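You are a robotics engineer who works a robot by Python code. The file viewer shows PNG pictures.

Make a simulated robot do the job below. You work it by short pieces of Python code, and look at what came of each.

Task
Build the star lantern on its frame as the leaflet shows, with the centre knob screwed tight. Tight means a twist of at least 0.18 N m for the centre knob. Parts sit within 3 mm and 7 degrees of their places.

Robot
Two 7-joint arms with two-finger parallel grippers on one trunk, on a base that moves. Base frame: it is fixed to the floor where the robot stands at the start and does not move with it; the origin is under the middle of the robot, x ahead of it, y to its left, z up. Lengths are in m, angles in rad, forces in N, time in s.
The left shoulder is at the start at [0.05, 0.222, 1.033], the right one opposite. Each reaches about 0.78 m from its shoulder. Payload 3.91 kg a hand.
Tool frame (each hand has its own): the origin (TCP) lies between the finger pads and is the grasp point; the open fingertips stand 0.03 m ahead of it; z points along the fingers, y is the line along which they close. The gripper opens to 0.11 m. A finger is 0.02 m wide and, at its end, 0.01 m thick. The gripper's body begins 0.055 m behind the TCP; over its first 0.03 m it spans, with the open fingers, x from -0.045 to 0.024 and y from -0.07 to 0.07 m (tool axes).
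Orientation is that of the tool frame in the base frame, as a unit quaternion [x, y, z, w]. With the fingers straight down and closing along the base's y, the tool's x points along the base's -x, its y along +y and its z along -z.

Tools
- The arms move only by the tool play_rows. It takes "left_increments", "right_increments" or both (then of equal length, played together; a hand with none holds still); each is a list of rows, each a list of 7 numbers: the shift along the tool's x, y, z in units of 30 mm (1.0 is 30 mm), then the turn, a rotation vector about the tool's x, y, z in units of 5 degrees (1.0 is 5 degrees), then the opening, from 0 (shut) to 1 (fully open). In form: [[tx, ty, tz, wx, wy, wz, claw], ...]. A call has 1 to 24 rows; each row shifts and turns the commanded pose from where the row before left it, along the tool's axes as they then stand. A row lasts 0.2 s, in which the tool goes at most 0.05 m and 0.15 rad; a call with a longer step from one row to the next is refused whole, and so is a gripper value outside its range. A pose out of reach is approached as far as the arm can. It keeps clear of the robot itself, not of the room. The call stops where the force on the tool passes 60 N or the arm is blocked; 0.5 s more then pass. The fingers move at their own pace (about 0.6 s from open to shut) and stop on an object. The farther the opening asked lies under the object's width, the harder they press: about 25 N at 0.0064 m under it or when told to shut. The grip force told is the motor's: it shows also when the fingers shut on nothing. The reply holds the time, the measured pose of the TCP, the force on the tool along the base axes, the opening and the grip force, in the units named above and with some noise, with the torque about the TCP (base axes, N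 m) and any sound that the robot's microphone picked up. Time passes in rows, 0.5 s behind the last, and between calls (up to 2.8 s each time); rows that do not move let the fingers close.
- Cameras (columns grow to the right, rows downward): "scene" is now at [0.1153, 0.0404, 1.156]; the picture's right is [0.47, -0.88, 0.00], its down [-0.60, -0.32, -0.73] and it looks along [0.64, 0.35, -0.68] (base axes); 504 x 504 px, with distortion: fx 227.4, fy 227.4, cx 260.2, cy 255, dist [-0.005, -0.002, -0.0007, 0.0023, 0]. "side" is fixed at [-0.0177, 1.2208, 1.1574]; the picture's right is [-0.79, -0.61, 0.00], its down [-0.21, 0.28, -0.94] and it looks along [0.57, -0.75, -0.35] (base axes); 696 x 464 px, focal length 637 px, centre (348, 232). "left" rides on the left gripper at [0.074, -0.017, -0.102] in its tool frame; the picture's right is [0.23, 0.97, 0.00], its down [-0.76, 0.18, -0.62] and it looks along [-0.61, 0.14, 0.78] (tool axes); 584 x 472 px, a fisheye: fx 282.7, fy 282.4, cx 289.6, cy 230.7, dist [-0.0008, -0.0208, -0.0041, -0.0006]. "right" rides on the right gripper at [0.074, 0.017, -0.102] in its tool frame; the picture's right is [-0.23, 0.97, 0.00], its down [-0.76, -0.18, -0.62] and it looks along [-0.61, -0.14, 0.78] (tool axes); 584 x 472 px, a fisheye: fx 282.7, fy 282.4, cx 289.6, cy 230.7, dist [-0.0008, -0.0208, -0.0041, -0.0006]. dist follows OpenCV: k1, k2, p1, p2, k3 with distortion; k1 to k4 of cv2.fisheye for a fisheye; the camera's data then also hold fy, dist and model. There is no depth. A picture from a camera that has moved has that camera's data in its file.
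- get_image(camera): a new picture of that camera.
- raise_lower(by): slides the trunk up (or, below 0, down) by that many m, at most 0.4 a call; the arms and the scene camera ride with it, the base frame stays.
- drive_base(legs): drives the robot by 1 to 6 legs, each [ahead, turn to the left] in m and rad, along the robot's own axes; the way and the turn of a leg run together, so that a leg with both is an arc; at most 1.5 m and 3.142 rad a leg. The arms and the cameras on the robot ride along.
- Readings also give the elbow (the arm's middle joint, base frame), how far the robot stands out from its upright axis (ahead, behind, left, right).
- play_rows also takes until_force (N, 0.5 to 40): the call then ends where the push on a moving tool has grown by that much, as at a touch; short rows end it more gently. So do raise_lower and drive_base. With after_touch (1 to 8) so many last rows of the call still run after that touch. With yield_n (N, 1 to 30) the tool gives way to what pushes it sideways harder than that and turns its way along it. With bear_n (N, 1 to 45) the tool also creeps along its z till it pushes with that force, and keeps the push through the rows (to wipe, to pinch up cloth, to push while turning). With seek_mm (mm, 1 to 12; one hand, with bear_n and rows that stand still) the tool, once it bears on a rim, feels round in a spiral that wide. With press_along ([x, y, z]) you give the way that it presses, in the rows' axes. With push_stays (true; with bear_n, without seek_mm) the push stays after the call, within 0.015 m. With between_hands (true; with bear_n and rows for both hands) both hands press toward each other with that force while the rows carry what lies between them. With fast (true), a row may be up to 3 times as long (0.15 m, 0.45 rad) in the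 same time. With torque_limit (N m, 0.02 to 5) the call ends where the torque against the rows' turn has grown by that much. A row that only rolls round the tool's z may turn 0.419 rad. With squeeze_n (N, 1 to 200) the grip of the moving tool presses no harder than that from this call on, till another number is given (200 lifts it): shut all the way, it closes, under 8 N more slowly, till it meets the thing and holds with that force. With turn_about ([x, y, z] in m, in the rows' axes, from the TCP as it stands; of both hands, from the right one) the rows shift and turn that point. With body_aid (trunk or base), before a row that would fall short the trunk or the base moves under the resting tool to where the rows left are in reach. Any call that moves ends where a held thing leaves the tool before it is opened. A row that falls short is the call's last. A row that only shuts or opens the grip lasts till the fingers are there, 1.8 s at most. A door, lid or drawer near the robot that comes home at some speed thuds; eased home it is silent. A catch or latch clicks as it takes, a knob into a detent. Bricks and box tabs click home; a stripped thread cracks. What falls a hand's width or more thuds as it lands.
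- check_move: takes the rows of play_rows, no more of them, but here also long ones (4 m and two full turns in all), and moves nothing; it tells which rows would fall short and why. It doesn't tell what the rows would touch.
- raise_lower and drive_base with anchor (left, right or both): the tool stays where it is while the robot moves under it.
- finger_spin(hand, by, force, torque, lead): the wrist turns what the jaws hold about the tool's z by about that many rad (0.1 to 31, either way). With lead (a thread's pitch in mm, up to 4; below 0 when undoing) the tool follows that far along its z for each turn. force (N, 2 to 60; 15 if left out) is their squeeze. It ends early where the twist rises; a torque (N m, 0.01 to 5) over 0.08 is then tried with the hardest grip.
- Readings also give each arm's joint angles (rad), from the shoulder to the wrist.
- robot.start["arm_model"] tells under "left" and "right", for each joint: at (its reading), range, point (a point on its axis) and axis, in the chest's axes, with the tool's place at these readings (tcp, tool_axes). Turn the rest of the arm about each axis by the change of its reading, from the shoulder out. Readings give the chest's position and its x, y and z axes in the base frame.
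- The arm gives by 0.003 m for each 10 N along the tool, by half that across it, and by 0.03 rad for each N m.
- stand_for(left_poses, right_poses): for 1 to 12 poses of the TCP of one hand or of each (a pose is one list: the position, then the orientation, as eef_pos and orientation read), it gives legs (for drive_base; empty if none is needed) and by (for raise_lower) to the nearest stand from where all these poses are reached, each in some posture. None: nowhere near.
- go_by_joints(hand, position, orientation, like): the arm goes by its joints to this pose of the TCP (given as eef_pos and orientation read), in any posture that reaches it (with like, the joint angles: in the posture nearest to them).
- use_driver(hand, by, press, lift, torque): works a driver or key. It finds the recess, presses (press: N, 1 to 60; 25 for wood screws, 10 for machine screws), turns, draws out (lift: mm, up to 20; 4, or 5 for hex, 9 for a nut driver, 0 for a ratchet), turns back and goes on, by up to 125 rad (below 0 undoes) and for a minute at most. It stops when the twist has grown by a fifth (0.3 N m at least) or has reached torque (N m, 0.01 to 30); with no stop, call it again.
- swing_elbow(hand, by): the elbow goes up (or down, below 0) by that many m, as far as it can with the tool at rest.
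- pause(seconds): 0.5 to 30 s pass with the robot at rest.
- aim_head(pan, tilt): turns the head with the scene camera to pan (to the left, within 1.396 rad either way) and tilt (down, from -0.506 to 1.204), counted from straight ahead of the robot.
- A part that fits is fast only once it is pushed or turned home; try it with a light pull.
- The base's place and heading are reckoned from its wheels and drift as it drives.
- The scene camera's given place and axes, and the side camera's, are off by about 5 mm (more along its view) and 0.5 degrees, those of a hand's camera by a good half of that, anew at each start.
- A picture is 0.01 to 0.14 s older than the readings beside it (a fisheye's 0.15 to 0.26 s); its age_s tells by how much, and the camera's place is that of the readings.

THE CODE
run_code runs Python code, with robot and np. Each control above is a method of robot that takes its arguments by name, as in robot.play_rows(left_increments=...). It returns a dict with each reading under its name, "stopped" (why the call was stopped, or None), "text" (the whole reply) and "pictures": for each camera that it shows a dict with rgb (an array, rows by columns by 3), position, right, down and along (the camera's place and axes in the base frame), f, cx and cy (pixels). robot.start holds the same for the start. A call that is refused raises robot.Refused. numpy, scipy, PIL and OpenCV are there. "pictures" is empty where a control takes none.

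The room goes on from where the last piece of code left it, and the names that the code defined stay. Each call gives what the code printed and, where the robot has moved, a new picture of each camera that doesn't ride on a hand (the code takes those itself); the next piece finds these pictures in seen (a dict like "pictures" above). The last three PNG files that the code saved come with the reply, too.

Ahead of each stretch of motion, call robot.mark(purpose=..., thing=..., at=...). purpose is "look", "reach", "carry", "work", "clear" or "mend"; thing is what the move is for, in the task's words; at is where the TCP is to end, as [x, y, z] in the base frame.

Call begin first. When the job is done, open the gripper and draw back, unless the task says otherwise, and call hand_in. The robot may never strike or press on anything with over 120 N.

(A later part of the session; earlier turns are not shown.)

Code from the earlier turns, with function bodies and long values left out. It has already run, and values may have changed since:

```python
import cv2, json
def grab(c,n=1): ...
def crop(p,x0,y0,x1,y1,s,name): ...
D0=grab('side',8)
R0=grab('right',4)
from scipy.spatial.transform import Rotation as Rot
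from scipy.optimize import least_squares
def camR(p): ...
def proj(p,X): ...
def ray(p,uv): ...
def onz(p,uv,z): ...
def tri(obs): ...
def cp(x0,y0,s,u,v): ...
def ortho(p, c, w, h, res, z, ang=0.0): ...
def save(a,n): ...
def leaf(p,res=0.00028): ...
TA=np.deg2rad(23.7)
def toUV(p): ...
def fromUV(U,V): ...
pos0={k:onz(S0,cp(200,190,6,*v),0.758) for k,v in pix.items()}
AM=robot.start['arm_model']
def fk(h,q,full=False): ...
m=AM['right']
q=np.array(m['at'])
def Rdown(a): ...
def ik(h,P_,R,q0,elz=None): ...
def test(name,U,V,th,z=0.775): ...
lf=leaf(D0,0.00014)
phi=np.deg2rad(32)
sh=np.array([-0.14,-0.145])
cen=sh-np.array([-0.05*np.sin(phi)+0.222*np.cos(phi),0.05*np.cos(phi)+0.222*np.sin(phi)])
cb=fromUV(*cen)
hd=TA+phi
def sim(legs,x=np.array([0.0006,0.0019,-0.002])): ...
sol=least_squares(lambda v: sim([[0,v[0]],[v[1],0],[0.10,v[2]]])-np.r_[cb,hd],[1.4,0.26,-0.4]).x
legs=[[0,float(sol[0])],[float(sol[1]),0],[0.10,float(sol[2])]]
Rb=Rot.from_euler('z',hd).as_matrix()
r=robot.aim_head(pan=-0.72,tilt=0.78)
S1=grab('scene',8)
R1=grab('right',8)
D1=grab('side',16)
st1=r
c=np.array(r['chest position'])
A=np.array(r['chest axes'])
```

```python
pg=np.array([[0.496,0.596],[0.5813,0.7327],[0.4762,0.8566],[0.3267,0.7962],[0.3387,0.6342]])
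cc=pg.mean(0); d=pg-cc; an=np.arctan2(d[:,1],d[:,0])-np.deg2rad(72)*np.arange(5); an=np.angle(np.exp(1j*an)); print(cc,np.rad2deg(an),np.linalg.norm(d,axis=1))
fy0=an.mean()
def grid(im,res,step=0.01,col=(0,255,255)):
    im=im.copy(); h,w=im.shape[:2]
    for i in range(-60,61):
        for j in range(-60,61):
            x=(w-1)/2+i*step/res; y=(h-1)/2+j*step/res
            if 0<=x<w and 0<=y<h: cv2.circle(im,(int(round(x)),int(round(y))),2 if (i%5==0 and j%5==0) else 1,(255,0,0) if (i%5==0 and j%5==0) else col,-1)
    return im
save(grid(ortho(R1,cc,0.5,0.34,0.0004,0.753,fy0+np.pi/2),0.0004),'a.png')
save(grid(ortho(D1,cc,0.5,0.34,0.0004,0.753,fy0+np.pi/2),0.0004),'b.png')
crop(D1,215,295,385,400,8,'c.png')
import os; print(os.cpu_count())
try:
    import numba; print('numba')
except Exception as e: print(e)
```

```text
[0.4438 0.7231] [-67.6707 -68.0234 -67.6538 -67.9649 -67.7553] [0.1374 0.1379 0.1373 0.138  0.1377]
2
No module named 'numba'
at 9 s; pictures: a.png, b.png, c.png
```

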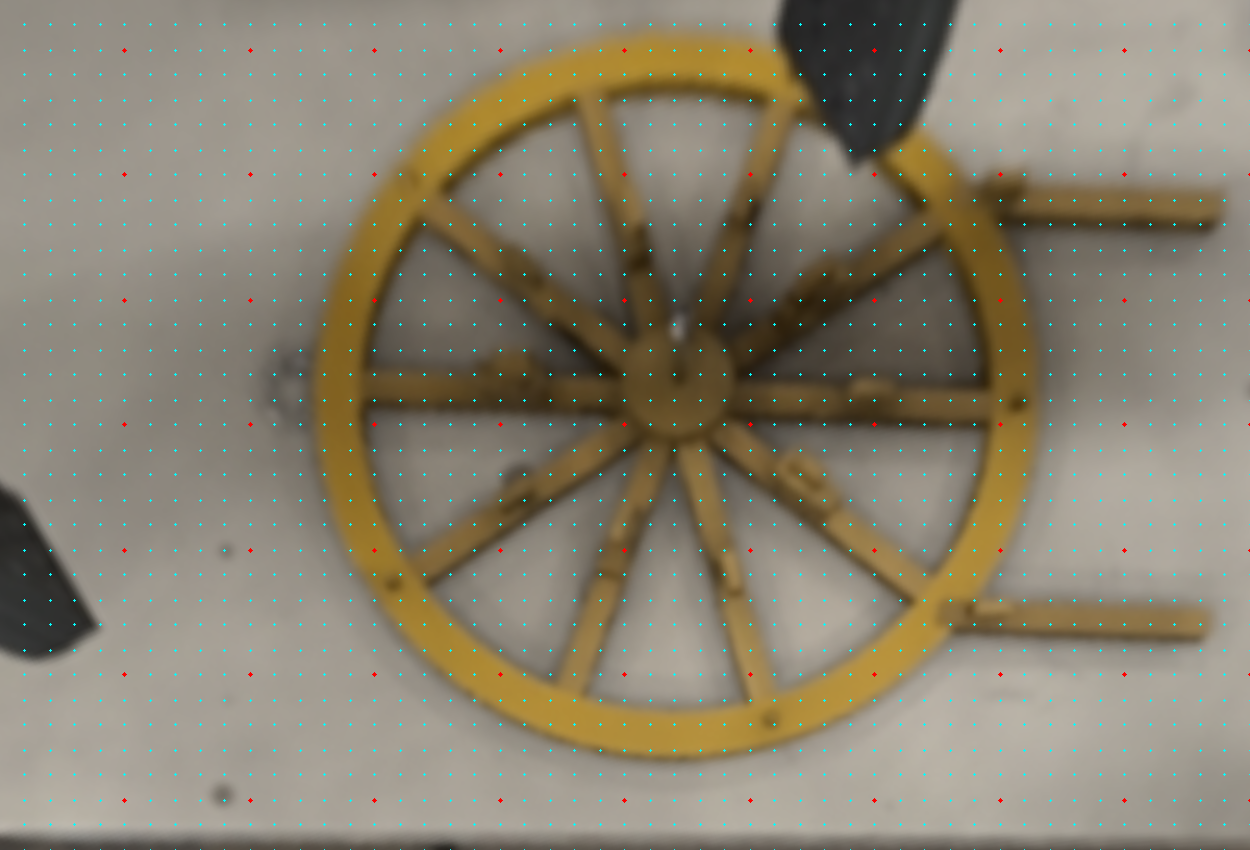

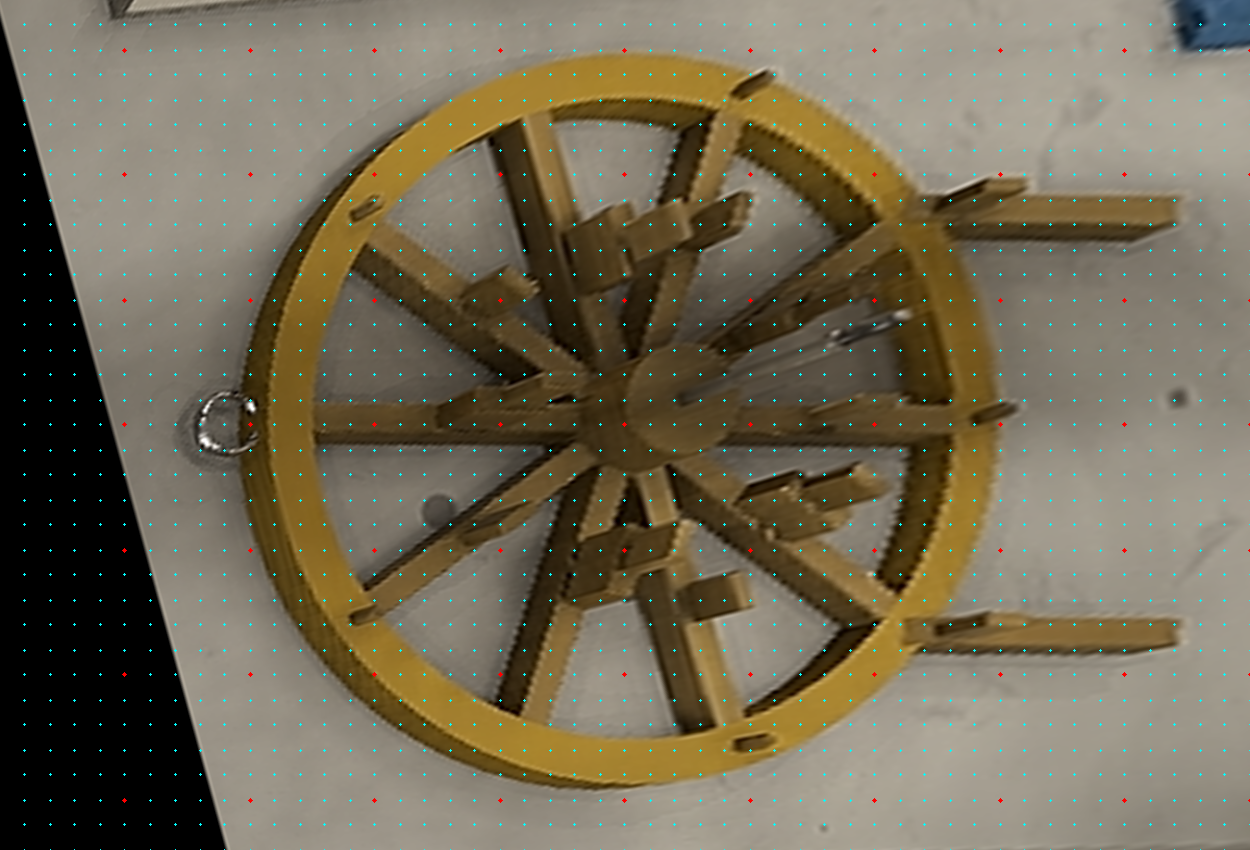

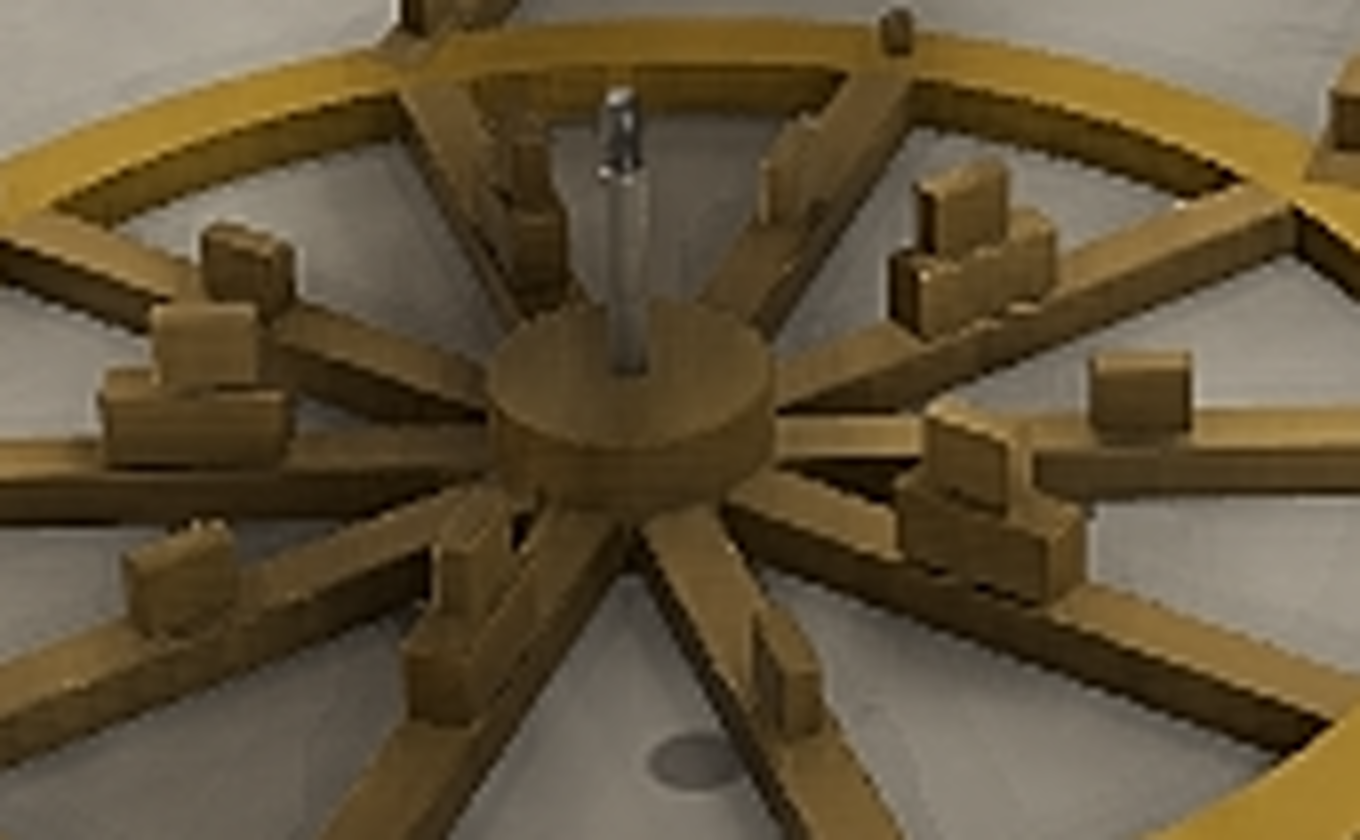

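```python
import time
def Rz(a): c,s=np.cos(a),np.sin(a); return np.array([[c,-s,0],[s,c,0],[0,0,1.]])
def mkT(R,t): T=np.eye(4); T[:3,:3]=R; T[:3,3]=t; return T
def poseT(x,y,z,yaw,rx=0,ry=0): return mkT(Rz(yaw)@Rot.from_rotvec([rx,ry,0]).as_matrix(),[x,y,z])
def dT(v): return mkT(Rot.from_rotvec(v[3:6]).as_matrix(),v[:3])
def ap(T,X): return np.asarray(X)@T[:3,:3].T+T[:3,3]
inv=np.linalg.inv
def camT(p): return mkT(camR(p).T,p['position'])
def withT(p,T):
    q=dict(p); q['position']=T[:3,3].copy(); q['right'],q['down'],q['along']=T[:3,0].copy(),T[:3,1].copy(),T[:3,2].copy(); return q
def circ(r,n=24,c=(0,0)): a=np.arange(n)*2*np.pi/n; return np.stack([c[0]+r*np.cos(a),c[1]+r*np.sin(a)],1)
def rect(x0,x1,y0,y1): return np.array([[x0,y0],[x1,y0],[x1,y1],[x0,y1]],float)
def rot2(P_,a): return P_@Rz(a)[:2,:2].T
def subd(P_,n):
    if n<=1: return P_
    Q=np.roll(P_,-1,0); t=(np.arange(n)/n)[None,:,None]; return (P_[:,None]*(1-t)+Q[:,None]*t).reshape(-1,2)
def B(poly,z0,z1,mat,layer,sub=1,hole=None,decals=(),ring=None): return dict(poly=poly,z0=z0,z1=z1,mat=mat,layer=layer,sub=sub,hole=hole,decals=decals,ring=ring)
FP=dict(Ro=0.146,Ri=0.128,T=0.010,sw=0.011,hr=0.022,hh=0.0105,gr=0.078,tl=0.016,tw=0.005,th=0.011,sr=0.066,pl=0.028,pw=0.009,ph=0.0105,sh=0.0215,pr=0.137,prad=0.0025,pgh=0.006,ty=0.083,tx1=0.221,bw=0.011,ttx=0.132,ttl=0.016,tth=0.011,por=0.003,poh=0.056)
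def frame_bodies(F):
    b=[B(circ(F['Ro'],72),-F['T'],0,'rim',0,ring=circ(F['Ri'],72))]
    for i in range(10):
        a=i*np.pi/5
        b.append(B(rot2(rect(0.0,F['Ri']+0.001,-F['sw']/2,F['sw']/2),a),-F['T'],0,'wood',0,sub=6))
        if i%2==0:
            b.append(B(rot2(rect(F['gr']-F['tl']/2,F['gr']+F['tl']/2,-F['tw']/2,F['tw']/2),a),0,F['th'],'wood',2))
            b.append(B(rot2(circ(F['prad'],10,(F['pr'],0)),a),0,F['pgh'],'wood',2))
        else:
            b.append(B(rot2(rect(F['sr']-F['pl']/2,F['sr']+F['pl']/2,-F['pw']/2,F['pw']/2),a),0,F['ph'],'wood',2))
            b.append(B(rot2(rect(F['sr']-F['tl']/2,F['sr']+F['tl']/2,-F['tw']/2,F['tw']/2),a),F['ph'],F['sh'],'wood',3))
    for s in (-1,1):
        b.append(B(rect(0.111,F['tx1'],s*F['ty']-F['bw']/2,s*F['ty']+F['bw']/2),-F['T'],0,'wood',0,sub=6))
        b.append(B(rect(F['ttx']-F['ttl']/2,F['ttx']+F['ttl']/2,s*F['ty']-F['tw']/2,s*F['ty']+F['tw']/2),0,F['tth'],'wood',2))
    b.append(B(circ(F['hr'],32),0,F['hh'],'wood',2))
    b.append(B(circ(F['por'],10),F['hh'],F['poh'],'steel',6))
    return b
def faces(cam,objs):
    # objs: list of (T,bodies,layer offset) -> list of (label,[contours in px]) in painter's order
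    out=[]; C=cam['position']
    for T,bs,lo in objs:
        cl=ap(inv(T),C); yaw=np.arctan2(T[1,0],T[0,0])
        for b in bs:
            lay=b['layer']+lo
            if 'sphere' in b:
                c=np.array(b['sphere'][:3]); r=b['sphere'][3]; d=cl-c; L=np.linalg.norm(d); d=d/L
                e1=np.cross(d,[0,0,1.]); e1/=np.linalg.norm(e1); e2=np.cross(d,e1); k=circ(r*np.sqrt(1-(r/L)**2),32)
                out.append(((lay,-L,1),(b['mat'],'t'),[ap(T,c+d*r*r/L+k[:,:1]*e1+k[:,1:]*e2)])); continue
            dist=0 if b['layer']==0 else -np.linalg.norm(b['poly'].mean(0)-cl[:2])
            loops=[b['poly']]+([b['ring'][::-1]] if b['ring'] is not None else [])
            for li,P_ in enumerate(loops):
                Q=np.roll(P_,-1,0); n=np.stack([Q[:,1]-P_[:,1],P_[:,0]-Q[:,0]],1)
                vis=((cl[:2]-P_)*n).sum(1)>0; az=np.round((np.arctan2(n[:,1],n[:,0])+yaw+0.123)/(np.pi/5)).astype(int)%10
                t=np.linspace(0,1,b['sub']+1)[:,None]
                for i in np.nonzero(vis)[0]:
                    e=P_[i]*(1-t)+Q[i]*t; m_=len(e); X=np.empty((2*m_,3)); X[:m_,:2]=e; X[m_:,:2]=e[::-1]; X[:m_,2]=b['z0']; X[m_:,2]=b['z1']
                    k=(lay,dist,0) if b['layer'] else (lay,0,-2 if li else (-0.5 if b['ring'] is not None else -1))
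                    out.append((k,(b['mat'],int(az[i])),[ap(T,X)]))
            z3=lambda P_,z: ap(T,np.c_[P_,np.full(len(P_),z)])
            out.append(((lay,dist,1),(b['mat'],'t'),[z3(subd(P_,b['sub']),b['z1']) for P_ in loops]))
            for D_,mt in b['decals']: out.append(((lay,dist,2),(mt,'t'),[z3(D_,b['z1'])]))
            if b['hole'] is not None:
                H=b['hole']; out.append(((lay,dist,3),(b['mat'],'wall'),[z3(H,b['z1'])]))
                s=(cl[2]-b['z1'])/(cl[2]-b['z0']); H2=cl[:2]+(H-cl[:2])*s
                ar,I=cv2.intersectConvexConvex((H*1e4).astype(np.float32),(H2*1e4).astype(np.float32))
                if ar>0 and I is not None and len(I)>2: out.append(((lay,dist,4),(b['mat'],'thru'),[z3(I[:,0]/1e4,b['z1'])]))
    out.sort(key=lambda o:o[0])
    allp=proj(cam,np.concatenate([c for o in out for c in o[2]])); res=[]; k=0
    for o in out:
        cs=[]
        for c in o[2]: cs.append(allp[k:k+len(c)]); k+=len(c)
        res.append((o[1],cs))
    return res
SS=4
def raster(fs,roi,val,bg,ch):
    x0,y0,x1,y1=roi; im=np.empty(((y1-y0)*SS,(x1-x0)*SS)+((3,) if ch==3 else ()),np.uint8); im[:]=bg
    o=np.array([x0,y0])
    for lab,cs in fs:
        cv2.fillPoly(im,[np.round(((c-o+0.5)*SS-0.5)*16).astype(np.int32) for c in cs],val(lab),8,4)
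    return im
def down(im,sig):
    a=cv2.resize(im,None,fx=1/SS,fy=1/SS,interpolation=cv2.INTER_AREA).astype(np.float32)
    return cv2.GaussianBlur(a,(0,0),sig) if sig>0 else a
class View:
    # fn(x)->(cam,objs); focus: labels' materials that define the region used
    def __init__(s,pic,fn,sig,valid=None,focus=None,pad=6,w=1.0,fs=7):
        s.pic=pic; s.fn=fn; s.sig=sig; s.valid=valid; s.focus=focus; s.pad=pad; s.w=w; s.fsig=fs
    def prep(s,x,extra):
        cam,objs=s.fn(x); fs=faces(cam,objs); H,W=s.pic['rgb'].shape[:2]
        isf=lambda l: s.focus is None or l[0] in s.focus
        pts=np.concatenate([c for l,cs in fs if isf(l) for c in cs]); pad=int(s.pad+2*extra); m_=pad+6
        lo=np.maximum(np.floor(pts.min(0))-m_,0).astype(int); hi=np.minimum(np.ceil(pts.max(0))+m_,[W,H]).astype(int)
        s.roi=(lo[0],lo[1],hi[0],hi[1]); s.extra=extra
        labs=list(dict.fromkeys(l for l,_ in fs)); idx={l:i+1 for i,l in enumerate(labs)}
        L=raster(fs,s.roi,lambda l:idx[l],0,1); Lp=L[SS//2::SS,SS//2::SS]
        foc=np.array([False]+[isf(l) for l in labs])[Lp].astype(np.uint8)
        m=cv2.dilate(foc,cv2.getStructuringElement(cv2.MORPH_ELLIPSE,(2*pad+1,2*pad+1)))>0
        if s.valid is not None: m&=s.valid[lo[1]:hi[1],lo[0]:hi[0]]
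        s.m=m; real=s.pic['rgb'][lo[1]:hi[1],lo[0]:hi[0]].astype(np.float32); s.real0=real
        mf=m.astype(np.float32)[...,None]; n=len(labs)+1; lm=Lp[m]; cnt=np.bincount(lm,minlength=n)[:,None]
        bc=lambda a: np.stack([np.bincount(lm,a[m][:,c],n) for c in range(3)],1)
        col=(bc(real)+real[m].mean(0)*1e-3)/(cnt+1e-3); F=np.ones_like(mf)
        L2=L[1::2,1::2]
        for it in range(4):
            syn=cv2.GaussianBlur(cv2.resize(col.astype(np.float32)[L2],(real.shape[1],real.shape[0]),interpolation=cv2.INTER_AREA),(0,0),s.sig)
            g=lambda a: cv2.GaussianBlur((a*mf).sum(2),(0,0),s.fsig+extra)
            F=((g(real*syn)+50)/(g(syn*syn)+50))[...,None]
            if it<3: col=np.clip(col+bc((real-F*syn)/F)/(cnt+3),0,255)
        s.F=F; s.col={l:tuple(float(v) for v in col[i]) for l,i in idx.items()}; s.bg=col[0]
    def synth(s,x):
        cam,objs=s.fn(x); fs=faces(cam,objs)
        return s.F*down(raster(fs,s.roi,lambda l:s.col.get(l,s.col.get((l[0],'t'),(60,60,60))),s.bg,3),s.sig)
    def res(s,x):
        d=(s.real0-s.synth(x))
        if s.extra>0: d=cv2.GaussianBlur(d*s.m[...,None],(0,0),s.extra)
        return d[s.m]
    def show(s,x,sc=3):
        syn=s.synth(x); d=np.where(s.m[...,None],128+2*(s.real0-syn),0)
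        return cv2.resize(np.clip(np.hstack([s.real0,syn,d]),0,255).astype(np.uint8),None,fx=sc,fy=sc,interpolation=cv2.INTER_CUBIC)
def fit(views,x0,steps,sched=(3,1.5,0,0),prior=None,uses=None,verbose=False,gain=1.25):
    x=np.array(x0,float); steps=np.array(steps,float); act=np.nonzero(steps)[0]
    for extra in sched:
        H=np.zeros((len(x),len(x))); g=np.zeros(len(x)); rms=[]
        for vi,v in enumerate(views):
            v.prep(x,extra); r0=v.res(x); e=np.linalg.norm(r0,axis=1); sc=max(np.median(e)*2.5,6); w=np.repeat(v.w/(1+(e/sc)**2)/sc**2,3)
            a=[i for i in act if uses is None or i in uses[vi]]; J=[]
            for i in a:
                dx=np.zeros(len(x)); dx[i]=steps[i]*(1+extra/2); J.append(((v.res(x+dx)-v.res(x-dx))/(2+extra)).ravel())
            J=np.array(J,np.float64); H[np.ix_(a,a)]+=(J*w)@J.T; g[a]+=(J*w)@r0.ravel(); rms.append(round(float(np.sqrt((e**2).mean())),1))
        if prior is not None:
            xp,sp=prior; pw=(steps/np.array(sp))**2*10; H+=np.diag(pw); g+=pw*np.where(steps>0,(x-xp)/np.where(steps>0,steps,1),0)
        Ha=H[np.ix_(act,act)]; d=-np.linalg.solve(Ha+np.diag(np.diag(Ha))*1e-4+1e-3*np.eye(len(act)),g[act])*gain
        x[act]+=np.clip(d,-4*(1+extra),4*(1+extra))*steps[act]
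        if verbose: print(extra,rms,np.round(np.abs(d).max(),2))
    for v in views: v.prep(x,0)
    fit.rms=rms
    return x
def overlay(pic,cam,objs,roi,sc,col=(0,255,255),tops=True):
    im=crop(pic,*roi,sc,None).copy()
    for l,cs in faces(cam,objs):
        if tops and l[1] not in ('t','wall'): continue
        for c in cs: cv2.polylines(im,[np.round(((c-np.array(roi[:2])+0.5)*sc-0.5)*16).astype(np.int32)],True,col,1,cv2.LINE_AA,4)
    return im
keys=list(FP); t0=time.time()
vD=View(D1,lambda x:(D1,[(poseT(*x[:6]),frame_bodies(dict(zip(keys,x[6:]))),0)]),0.5)
x=np.r_[cc+[0.001,-0.003],0.753,fy0,0,0,[FP[k] for k in keys]]
x=fit([vD],x,[4e-4,4e-4,4e-4,3e-3,3e-3,3e-3]+[0]*len(keys),sched=(3,2,1,0),verbose=True); print(x[:6],time.time()-t0)
x=fit([vD],x,[4e-4,4e-4,4e-4,3e-3,3e-3,3e-3]+[0 if k=='Ro' else 5e-4 for k in keys],sched=(1,0.5,0,0),verbose=True); print(x[:6],time.time()-t0)
xD=x; print({k:round(v*1000,2) for k,v in zip(keys,x[6:])})
im=vD.show(x,5); w=im.shape[1]//3; save(np.vstack([im[:,w:2*w],im[:,2*w:]]),'a.png')
```

```text
3 [12.5] 5.45
2 [10.5] 1.0
1 [13.9] 1.18
0 [23.0] 0.38
[ 0.4465  0.7224  0.7537 -1.1886 -0.0023  0.0013] 2.0446107387542725
1 [13.5] 4.78
0.5 [17.4] 4.34
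0 [21.2] 1.02
0 [20.8] 0.74
[ 0.4465  0.7223  0.7538 -1.1872 -0.0024  0.0015] 9.037142753601074
{'Ro': np.float64(146.0), 'Ri': np.float64(128.22), 'T': np.float64(9.82), 'sw': np.float64(11.19), 'hr': np.float64(21.76), 'hh': np.float64(11.41), 'gr': np.float64(77.18), 'tl': np.float64(15.42), 'tw': np.float64(5.49), 'th': np.float64(11.53), 'sr': np.float64(65.38), 'pl': np.float64(26.71), 'pw': np.float64(9.52), 'ph': np.float64(10.99), 'sh': np.float64(21.78), 'pr': np.float64(137.03), 'prad': np.float64(2.75), 'pgh': np.float64(7.19), 'ty': np.float64(84.45), 'tx1': np.float64(218.72), 'bw': np.float64(10.74), 'ttx': np.float64(127.34), 'ttl': np.float64(14.93), 'tth': np.float64(11.43), 'por': np.float64(1.92), 'poh': np.float64(59.2)}
at 9 s; pictures: a.png
```

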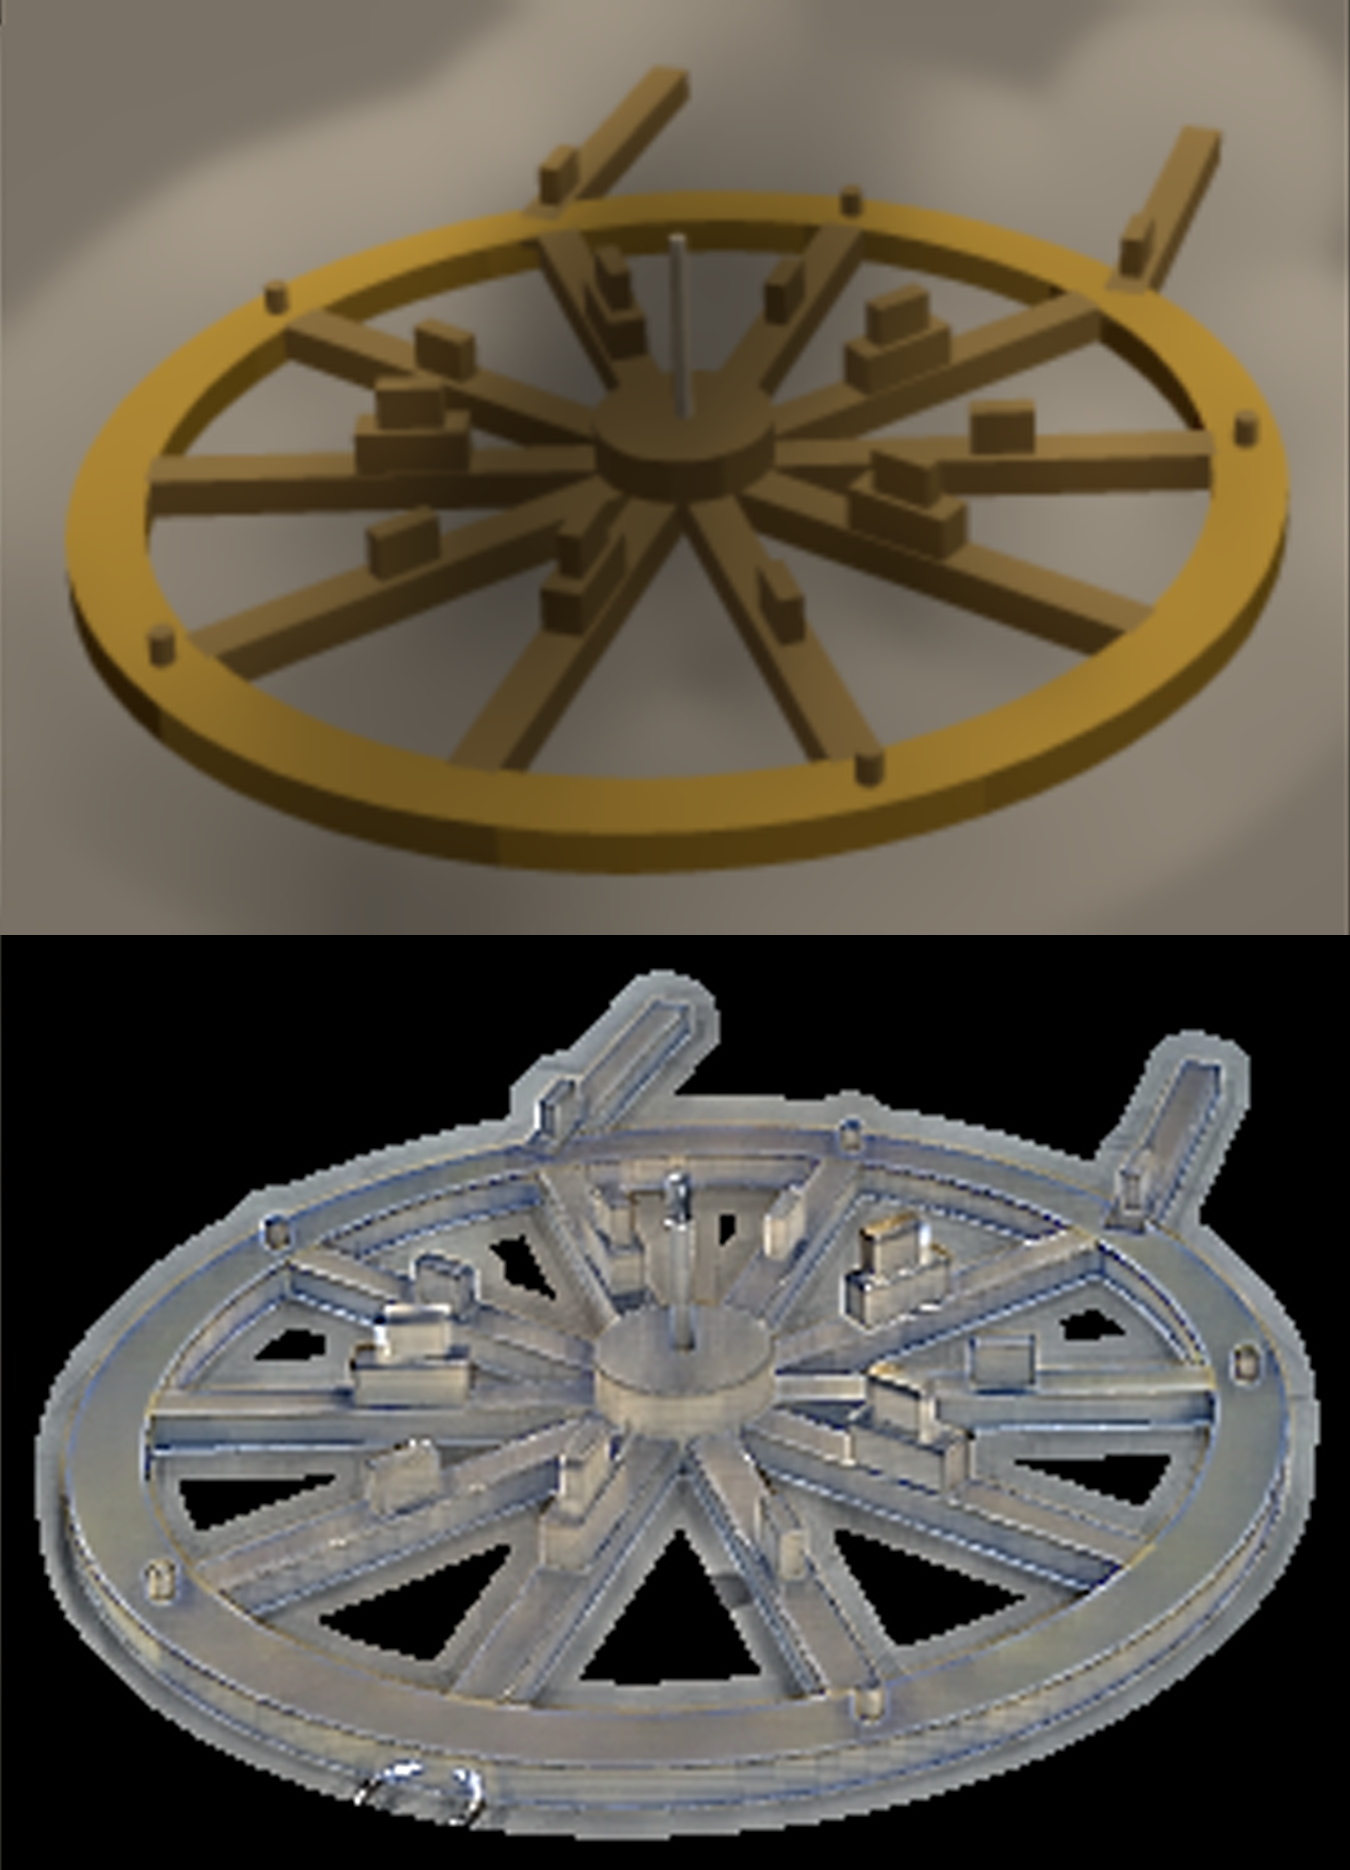

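```python
FP=dict(zip(keys,[float(v) for v in xD[6:]])); FP['por']=0.0027; FP['poh']=0.058; FP['sh']=0.0235
for i in range(10): FP['r%d'%i]=FP['gr'] if i%2==0 else FP['sr']; FP['l%d'%i]=0.0
for i in range(1,10,2): FP['q%d'%i]=FP['sr']
del FP['gr'],FP['sr']
def frame_bodies(F,post=True):
    b=[B(circ(F['Ro'],72),-F['T'],0,'rim',0,ring=circ(F['Ri'],72))]
    for i in range(10):
        a=i*np.pi/5; r=F['r%d'%i]; l=F['l%d'%i]
        b.append(B(rot2(rect(0.0,F['Ri']+0.001,-F['sw']/2,F['sw']/2),a),-F['T'],0,'wood',0,sub=6))
        tb=rot2(rect(r-F['tl']/2,r+F['tl']/2,l-F['tw']/2,l+F['tw']/2),a)
        if i%2==0:
            b.append(B(tb,0,F['th'],'tab%d'%i,2))
            b.append(B(rot2(circ(F['prad'],10,(F['pr'],0)),a),0,F['pgh'],'peg',2))
        else:
            q=F['q%d'%i]
            b.append(B(rot2(rect(q-F['pl']/2,q+F['pl']/2,-F['pw']/2,F['pw']/2),a),0,F['ph'],'tab%d'%i,2))
            b.append(B(tb,F['ph'],F['sh'],'tab%d'%i,3))
    for s in (-1,1):
        b.append(B(rect(0.111,F['tx1'],s*F['ty']-F['bw']/2,s*F['ty']+F['bw']/2),-F['T'],0,'wood',0,sub=6))
        b.append(B(rect(F['ttx']-F['ttl']/2,F['ttx']+F['ttl']/2,s*F['ty']-F['tw']/2,s*F['ty']+F['tw']/2),0,F['tth'],'tabt%d'%s,2))
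    b.append(B(circ(F['hr'],32),0,F['hh'],'hub',2))
    if post: b.append(B(circ(F['por'],10),F['hh'],F['poh'],'steel',6))
    return b
keys=list(FP); FB=frame_bodies(FP)
# hand-camera body mask
MASK=np.zeros((472,584),np.uint8); cv2.circle(MASK,(290,231),312,1,-1)
cv2.fillPoly(MASK,[np.array([[0,330],[95,300],[112,288],[200,288],[300,277],[400,258],[450,242],[475,235],[584,235],[584,472],[0,472]])],0)
m1=MASK.copy(); cv2.fillPoly(m1,[np.array([[120,300],[150,230],[185,193],[198,195],[210,222],[190,300]])],0)
pp=[4e-4,4e-4,4e-4,3e-3,3e-3,3e-3]
c2=cc+Rz(fy0)[:2,:2]@[0.021,0.010]
vR=View(R1,lambda x:(R1,[(poseT(*x[:6]),FB,0)]),1.1,valid=m1>0)
xR=fit([vR],np.r_[c2,0.753,fy0-0.02,0,0],[6e-4,6e-4,1e-3,4e-3,6e-3,6e-3],sched=(3,2,1,0,0),verbose=True); print(xR)
vS=View(S1,lambda x:(S1,[(poseT(*x[:6]),FB,0)]),0.7)
xS=fit([vS],np.r_[c2,0.753,fy0-0.02,0,0],[6e-4,6e-4,1e-3,4e-3,6e-3,6e-3],sched=(3,2,1,0,0),verbose=True); print(xS)
n=len(keys)
mk=lambda pic,o:(lambda x:(pic,[(poseT(*x[o:o+6]),frame_bodies(dict(zip(keys,x[18:]))),0)]))
vs=[View(D1,mk(D1,0),0.45),View(D0,mk(D0,0),0.45),View(S1,mk(S1,12),0.7)]
x=np.r_[xD[:6],xR,xS,[FP[k] for k in keys]]
us=[set(range(0,6))|set(range(18,18+n))]*2+[set(range(12,18+n))]
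x=fit(vs,x,pp+[0]*6+pp+[0 if k in('Ro','por','poh') else 5e-4 for k in keys],sched=(0.5,0,0),uses=us,verbose=True)
print({k:round(float(v)*1000,1) for k,v in zip(keys,x[18:])}); x3=x
im=vs[0].show(x,5); w=im.shape[1]//3; save(im[:,2*w:],'a.png'); save(vR.show(xR,2),'b.png')
```

```text
3 [12.4] 6.43
2 [11.2] 0.95
1 [12.6] 0.92
0 [13.7] 0.32
0 [13.7] 0.34
[ 0.4649  0.7095  0.7479 -1.2209 -0.0049 -0.0021]
3 [14.0] 5.31
2 [12.9] 1.34
1 [14.3] 1.63
0 [16.0] 0.68
0 [15.4] 0.47
[ 0.4578  0.7102  0.7567 -1.206   0.0006 -0.0023]
0.5 [16.0, 18.4, 14.8] 2.9
0 [19.4, 23.1, 15.3] 0.96
0 [19.4, 22.8, 15.3] 1.26
{'Ro': 146.0, 'Ri': 128.2, 'T': 9.6, 'sw': 11.2, 'hr': 21.8, 'hh': 12.5, 'tl': 15.2, 'tw': 5.2, 'th': 12.0, 'pl': 27.0, 'pw': 9.2, 'ph': 12.1, 'sh': 23.9, 'pr': 137.1, 'prad': 2.7, 'pgh': 7.1, 'ty': 84.4, 'tx1': 218.4, 'bw': 10.9, 'ttx': 127.4, 'ttl': 14.7, 'tth': 11.5, 'por': 2.7, 'poh': 58.0, 'r0': 77.3, 'l0': -0.3, 'r1': 63.4, 'l1': -0.0, 'r2': 76.9, 'l2': 0.4, 'r3': 63.8, 'l3': -0.0, 'r4': 77.2, 'l4': 0.2, 'r5': 64.5, 'l5': 0.6, 'r6': 77.9, 'l6': 0.0, 'r7': 64.5, 'l7': -1.0, 'r8': 77.2, 'l8': -0.5, 'r9': 64.0, 'l9': 0.0, 'q1': 65.3, 'q3': 65.5, 'q5': 65.4, 'q7': 66.1, 'q9': 65.6}
at 9 s; pictures: a.png, b.png
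```

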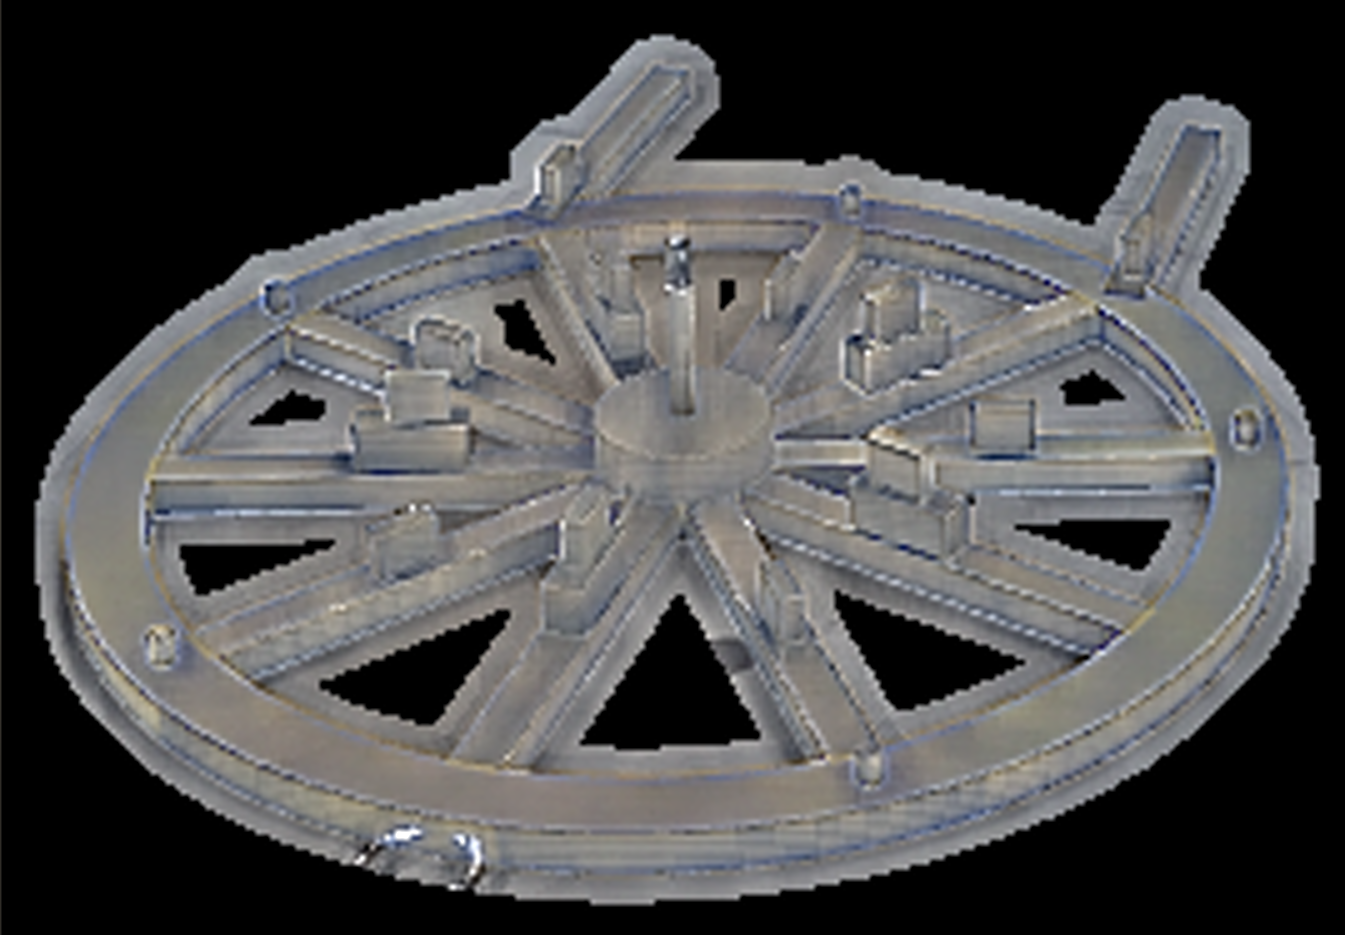

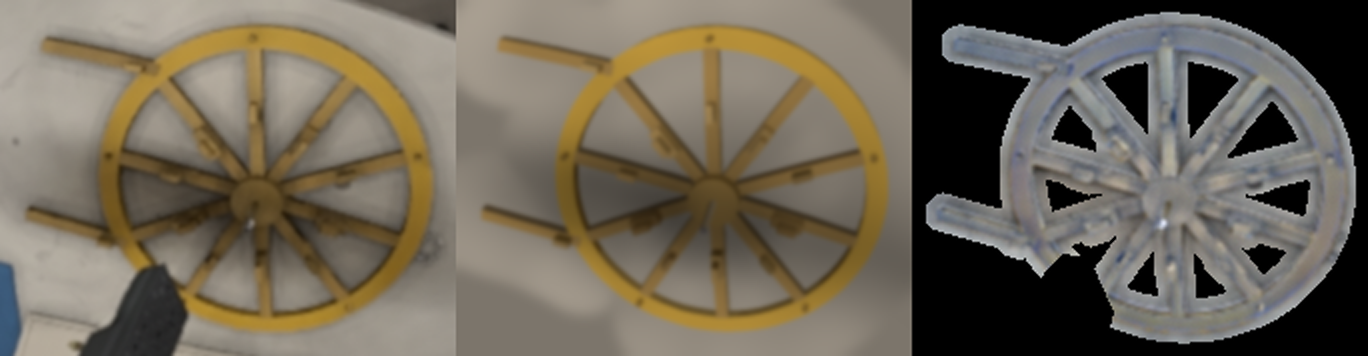

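```python
FP=dict(zip(keys,[float(v) for v in x3[18:]]))
for i in range(10): FP['r%d'%i]=0.0772 if i%2==0 else 0.0638; FP['l%d'%i]=0.0
for i in range(1,10,2): FP['q%d'%i]=0.0655
FP['hh']=FP['ph']=FP['th']=0.012; FP['sh']=0.024; FB=frame_bodies(FP)
ps=[robot.get_image(camera='right')['pictures']['right'] for i in range(6)]
print(np.array([np.r_[p['position'],p['right'],p['along']] for p in ps]))
def rdT(r,h='right'): return mkT(Rot.from_quat(r[h+'_orientation']).as_matrix(),r[h+'_eef_pos'])
print(inv(rdT(st1))@camT(R1)); print(inv(rdT(robot.start))@camT(R0))
old2new=poseT(0.462,0.710,0,-1.215)@inv(poseT(cc[0],cc[1],0,fy0))
pos1={k:ap(old2new,v) for k,v in pos0.items()}
TA1=TA+(-1.215-fy0)
def yawT(th): return np.deg2rad(th)+TA1-np.pi/2      # table angle (deg) -> base heading
def toolT(p,yaw): return mkT(Rdown(yaw),p)
def heading(T): return np.arctan2(T[1,0],T[0,0])
def wrap(a): return (a+np.pi)%(2*np.pi)-np.pi
LAST={'r':st1}; LOG=[]
def rows_from(Ts,claws):
    rows=[]
    for A,B_,c in zip(Ts[:-1],Ts[1:],claws):
        D=inv(A)@B_; rows.append([float(v) for v in np.r_[D[:3,3]/0.03,Rot.from_matrix(D[:3,:3]).as_rotvec()/np.deg2rad(5),c]])
    return rows
def path(T0,T1,via=(),turn=None,v=0.04,w=0.13,nmin=2,rot_span=(0,1)):
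    # Bezier through control points via; yaw turn (rad, signed) chosen by caller; eased
    cps=np.array([T0[:3,3]]+[np.array(q,float) for q in via]+[T1[:3,3]]); u=np.linspace(0,1,400)
    from scipy.special import comb
    k=len(cps)-1; Pp=sum(comb(k,i)*(u**i*(1-u)**(k-i))[:,None]*cps[i] for i in range(k+1))
    s=np.r_[0,np.cumsum(np.linalg.norm(np.diff(Pp,axis=0),axis=1))]; L=s[-1]
    if turn is None: turn=wrap(heading(T1)-heading(T0))
    else: turn=turn+wrap(heading(T1)-heading(T0)-turn)
    rest=Rot.from_matrix((Rz(turn)@T0[:3,:3]).T@T1[:3,:3]).as_rotvec()
    fr=np.clip(((s/L if L>1e-6 else u)-rot_span[0])/(rot_span[1]-rot_span[0]),0,1)
    cost=np.r_[0,np.cumsum(np.maximum(np.diff(s)/v,np.diff(fr)*np.hypot(turn,np.linalg.norm(rest))/w)+1e-9)]
    n=max(nmin,int(np.ceil(cost[-1]+1.5)))
    wt=np.ones(n)
    if n>=5: wt[0]=0.5; wt[-1]=0.3; wt[-2]=0.7
    elif n>=2: wt[-1]=0.5
    cs=np.r_[0,np.cumsum(wt)]/wt.sum()*cost[-1]; Ts=[]
    for c in cs:
        f=np.interp(c,cost,fr); p=[np.interp(c,cost,Pp[:,j]) for j in range(3)]
        Ts.append(mkT(Rz(turn*f)@T0[:3,:3]@Rot.from_rotvec(rest*f).as_matrix(),p))
    return Ts
def brief(r,h='right'):
    T=rdT(r,h)
    print('t',r['clock'],'p',np.array(r[h+'_eef_pos']),'yaw',round(np.rad2deg(heading(T)),2),'zax',T[:2,2],'F',r[h+'_ft_force'],'M',r[h+'_torque'],'gap',r[h+'_finger_gap'],'gf',r[h+'_gripper_force'],'stop',r['stopped'])
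    ex=[l for l in r['text'].split('\n') if not l.startswith(('clock','left_','right_','trunk travel','robot x','stands out','chest','head pan'))]
    if ex: print('   ',ex)
def play(rows,h='right',**kw):
    for i in range(0,len(rows),24):
        r=robot.play_rows(**{h+'_increments':rows[i:i+24]},**kw); LAST['r']=r; LOG.append(r)
        if r['stopped']: break
    brief(r,h); return r
def cur(h='right'): return rdT(LAST['r'],h)
def mark(purpose,thing,p): robot.mark(purpose=purpose,thing=thing,at=[round(float(v),4) for v in p[:3]])
g=pos1['G2']; T1=toolT([g[0],g[1],0.85],yawT(270))
Ts=path(cur(),T1,via=[[0.50,0.52,1.0],[g[0],g[1],0.95]]); n=len(Ts)-1
rows=rows_from(Ts,np.linspace(1,0.055/0.11,n)); print(n,g)
print(robot.check_move(right_increments=rows))
```

```text
[[ 0.2563  0.6428  1.1821 -0.652   0.7582  0.0007  0.4722  0.4069 -0.782 ]
 [ 0.2563  0.6428  1.1821 -0.652   0.7582  0.0007  0.4722  0.4069 -0.782 ]
 [ 0.2563  0.6428  1.1821 -0.652   0.7582  0.0007  0.4722  0.4069 -0.782 ]
 [ 0.2563  0.6428  1.1821 -0.652   0.7582  0.0007  0.4722  0.4069 -0.782 ]
 [ 0.2563  0.6428  1.1821 -0.652   0.7582  0.0007  0.4722  0.4069 -0.782 ]
 [ 0.2563  0.6428  1.1821 -0.652   0.7582  0.0007  0.4722  0.4069 -0.782 ]]
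[[-0.2302 -0.7609 -0.6067  0.0757]
 [ 0.9732 -0.1804 -0.1429  0.0154]
 [-0.0007 -0.6233  0.782  -0.1034]
 [ 0.      0.      0.      1.    ]]
[[-0.2268 -0.7616 -0.6071  0.0736]
 [ 0.9739 -0.1767 -0.1421  0.0155]
 [ 0.001  -0.6235  0.7818 -0.1029]
 [ 0.      0.      0.      1.    ]]
16 [0.5785 0.277  0.758 ]
{'stopped': None, 'text': 'every row is in reach', 'every row is in reach': '', 'pictures': {}}
at 9 s; pictures: scene, side
```

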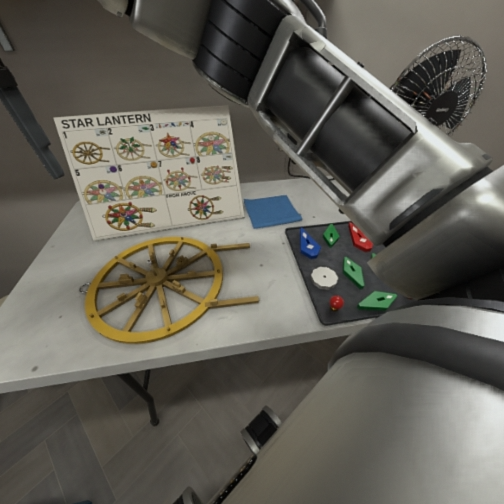

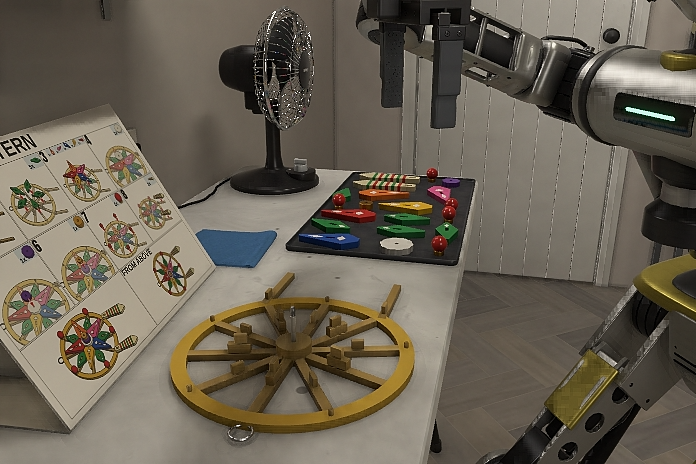

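```python
mark('reach','green leaf',[g[0],g[1],0.778])
r=play(rows); print(T1[:3,3],np.rad2deg(heading(T1)),r['right_joint angles'],r['right_elbow'],r['chest position'])
PICS=[]
def shot(tag,n=6):
    p=grab('right',n); p['tag']=tag; p['rd']=LAST['r']; PICS.append(p); return p
p=shot('overG2'); print(inv(cur())@camT(p))
a=robot.get_image(camera='right')['pictures']['right']['rgb'].astype(float); b=robot.get_image(camera='right')['pictures']['right']['rgb'].astype(float); print((a-b).std())
crop(p,0,0,584,330,2.6,'a.png')
```

```text
t 12.6 p [0.5795 0.2774 0.8474] yaw -158.21 zax [0.0012 0.0043] F [-0.5, 0.5, -0.2] M [0.03, 0.02, -0.01] gap 0.0549 gf 0.1 stop None
    ["right joints allow a turn about the tool's z of: [5.236, -0.524]"]
[0.5785 0.277  0.85  ] -158.10076831898368 [1.768, 2.028, -1.695, 2.271, -1.604, 1.663, -2.334] [0.4544, 0.018, 1.0087] [0.0849, 0.3614, 1.034]
[[-0.2277 -0.7609 -0.6076  0.0738]
 [ 0.9737 -0.1773 -0.1429  0.0167]
 [ 0.001  -0.6242  0.7813 -0.1022]
 [ 0.      0.      0.      1.    ]]
1.0610901911544168
at 13 s; pictures: scene, side, a.png
```

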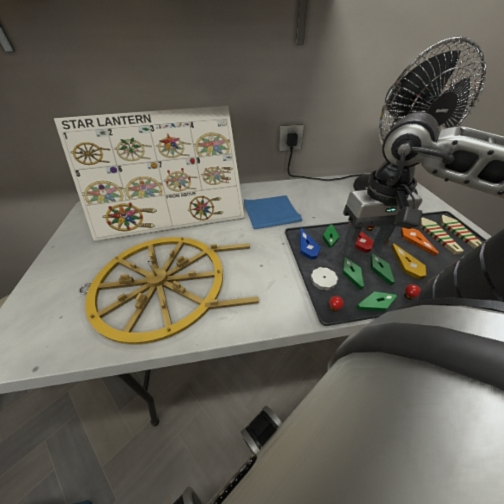

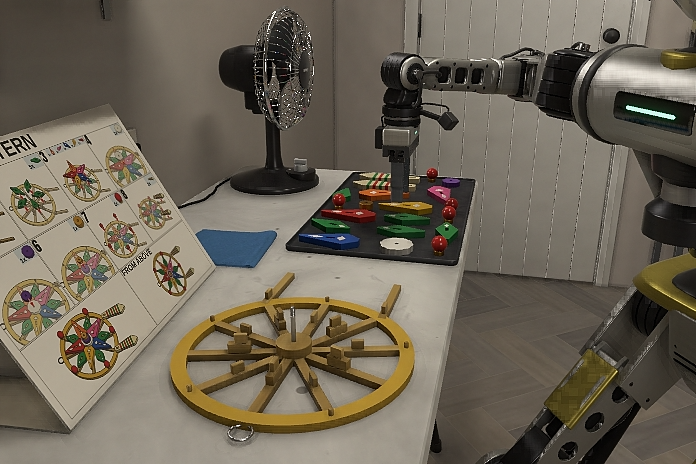

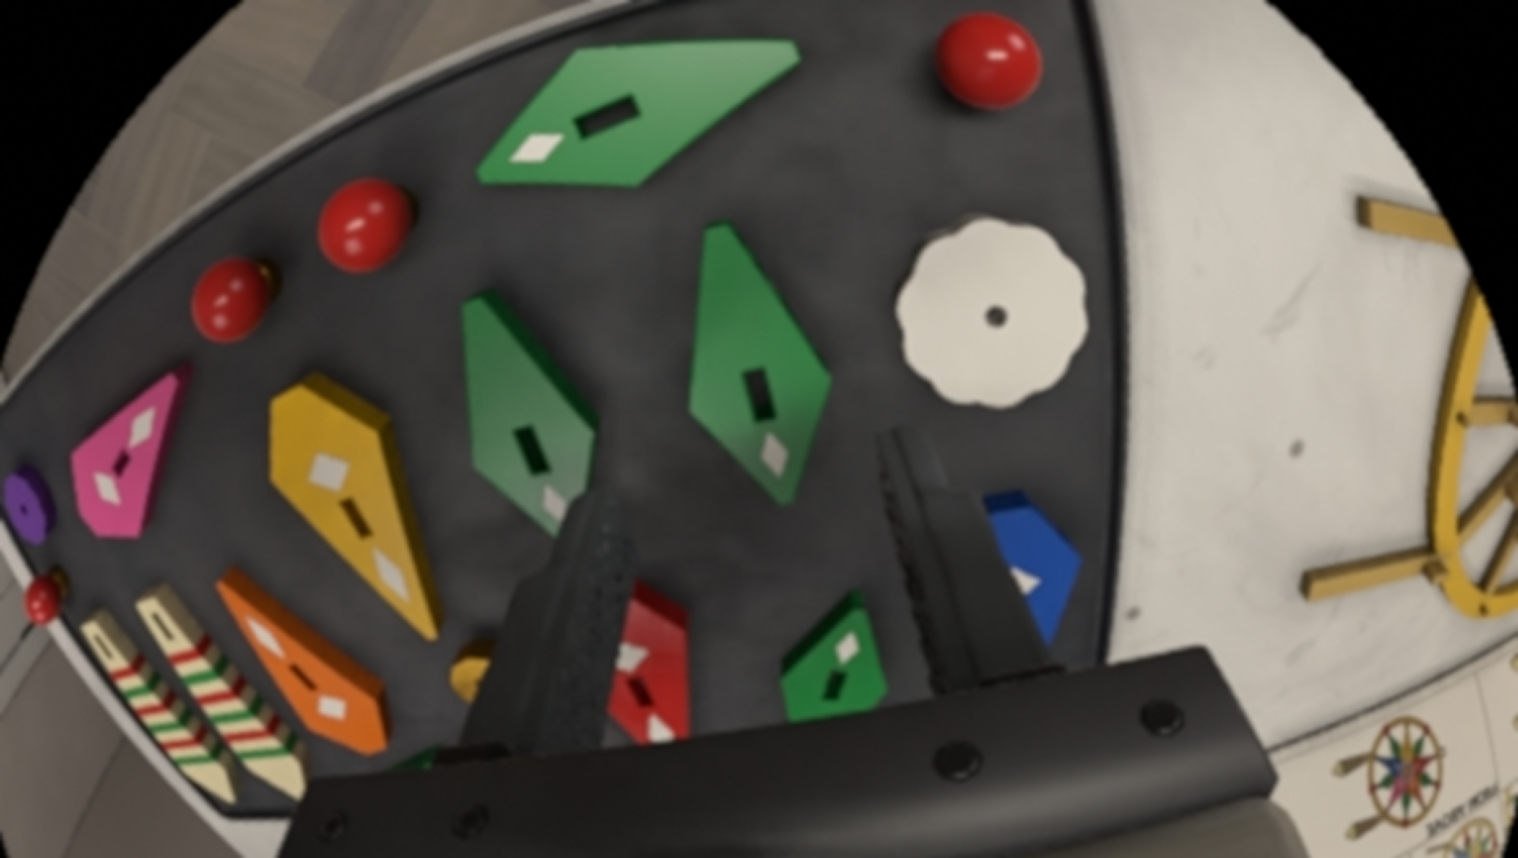

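```python
pA=PICS[0]
save(grid(ortho(pA,g[:2]+0.04*Rz(TA1)[:2,:2]@[0,-1],0.30,0.24,0.0002,0.754,TA1),0.0002),'a.png')
crop(pA,160,140,430,320,5,'b.png')
D2=grab('side',8); crop(D2,360,60,480,260,6,'c.png')
```

```text
at 13 s; pictures: a.png, b.png, c.png
```

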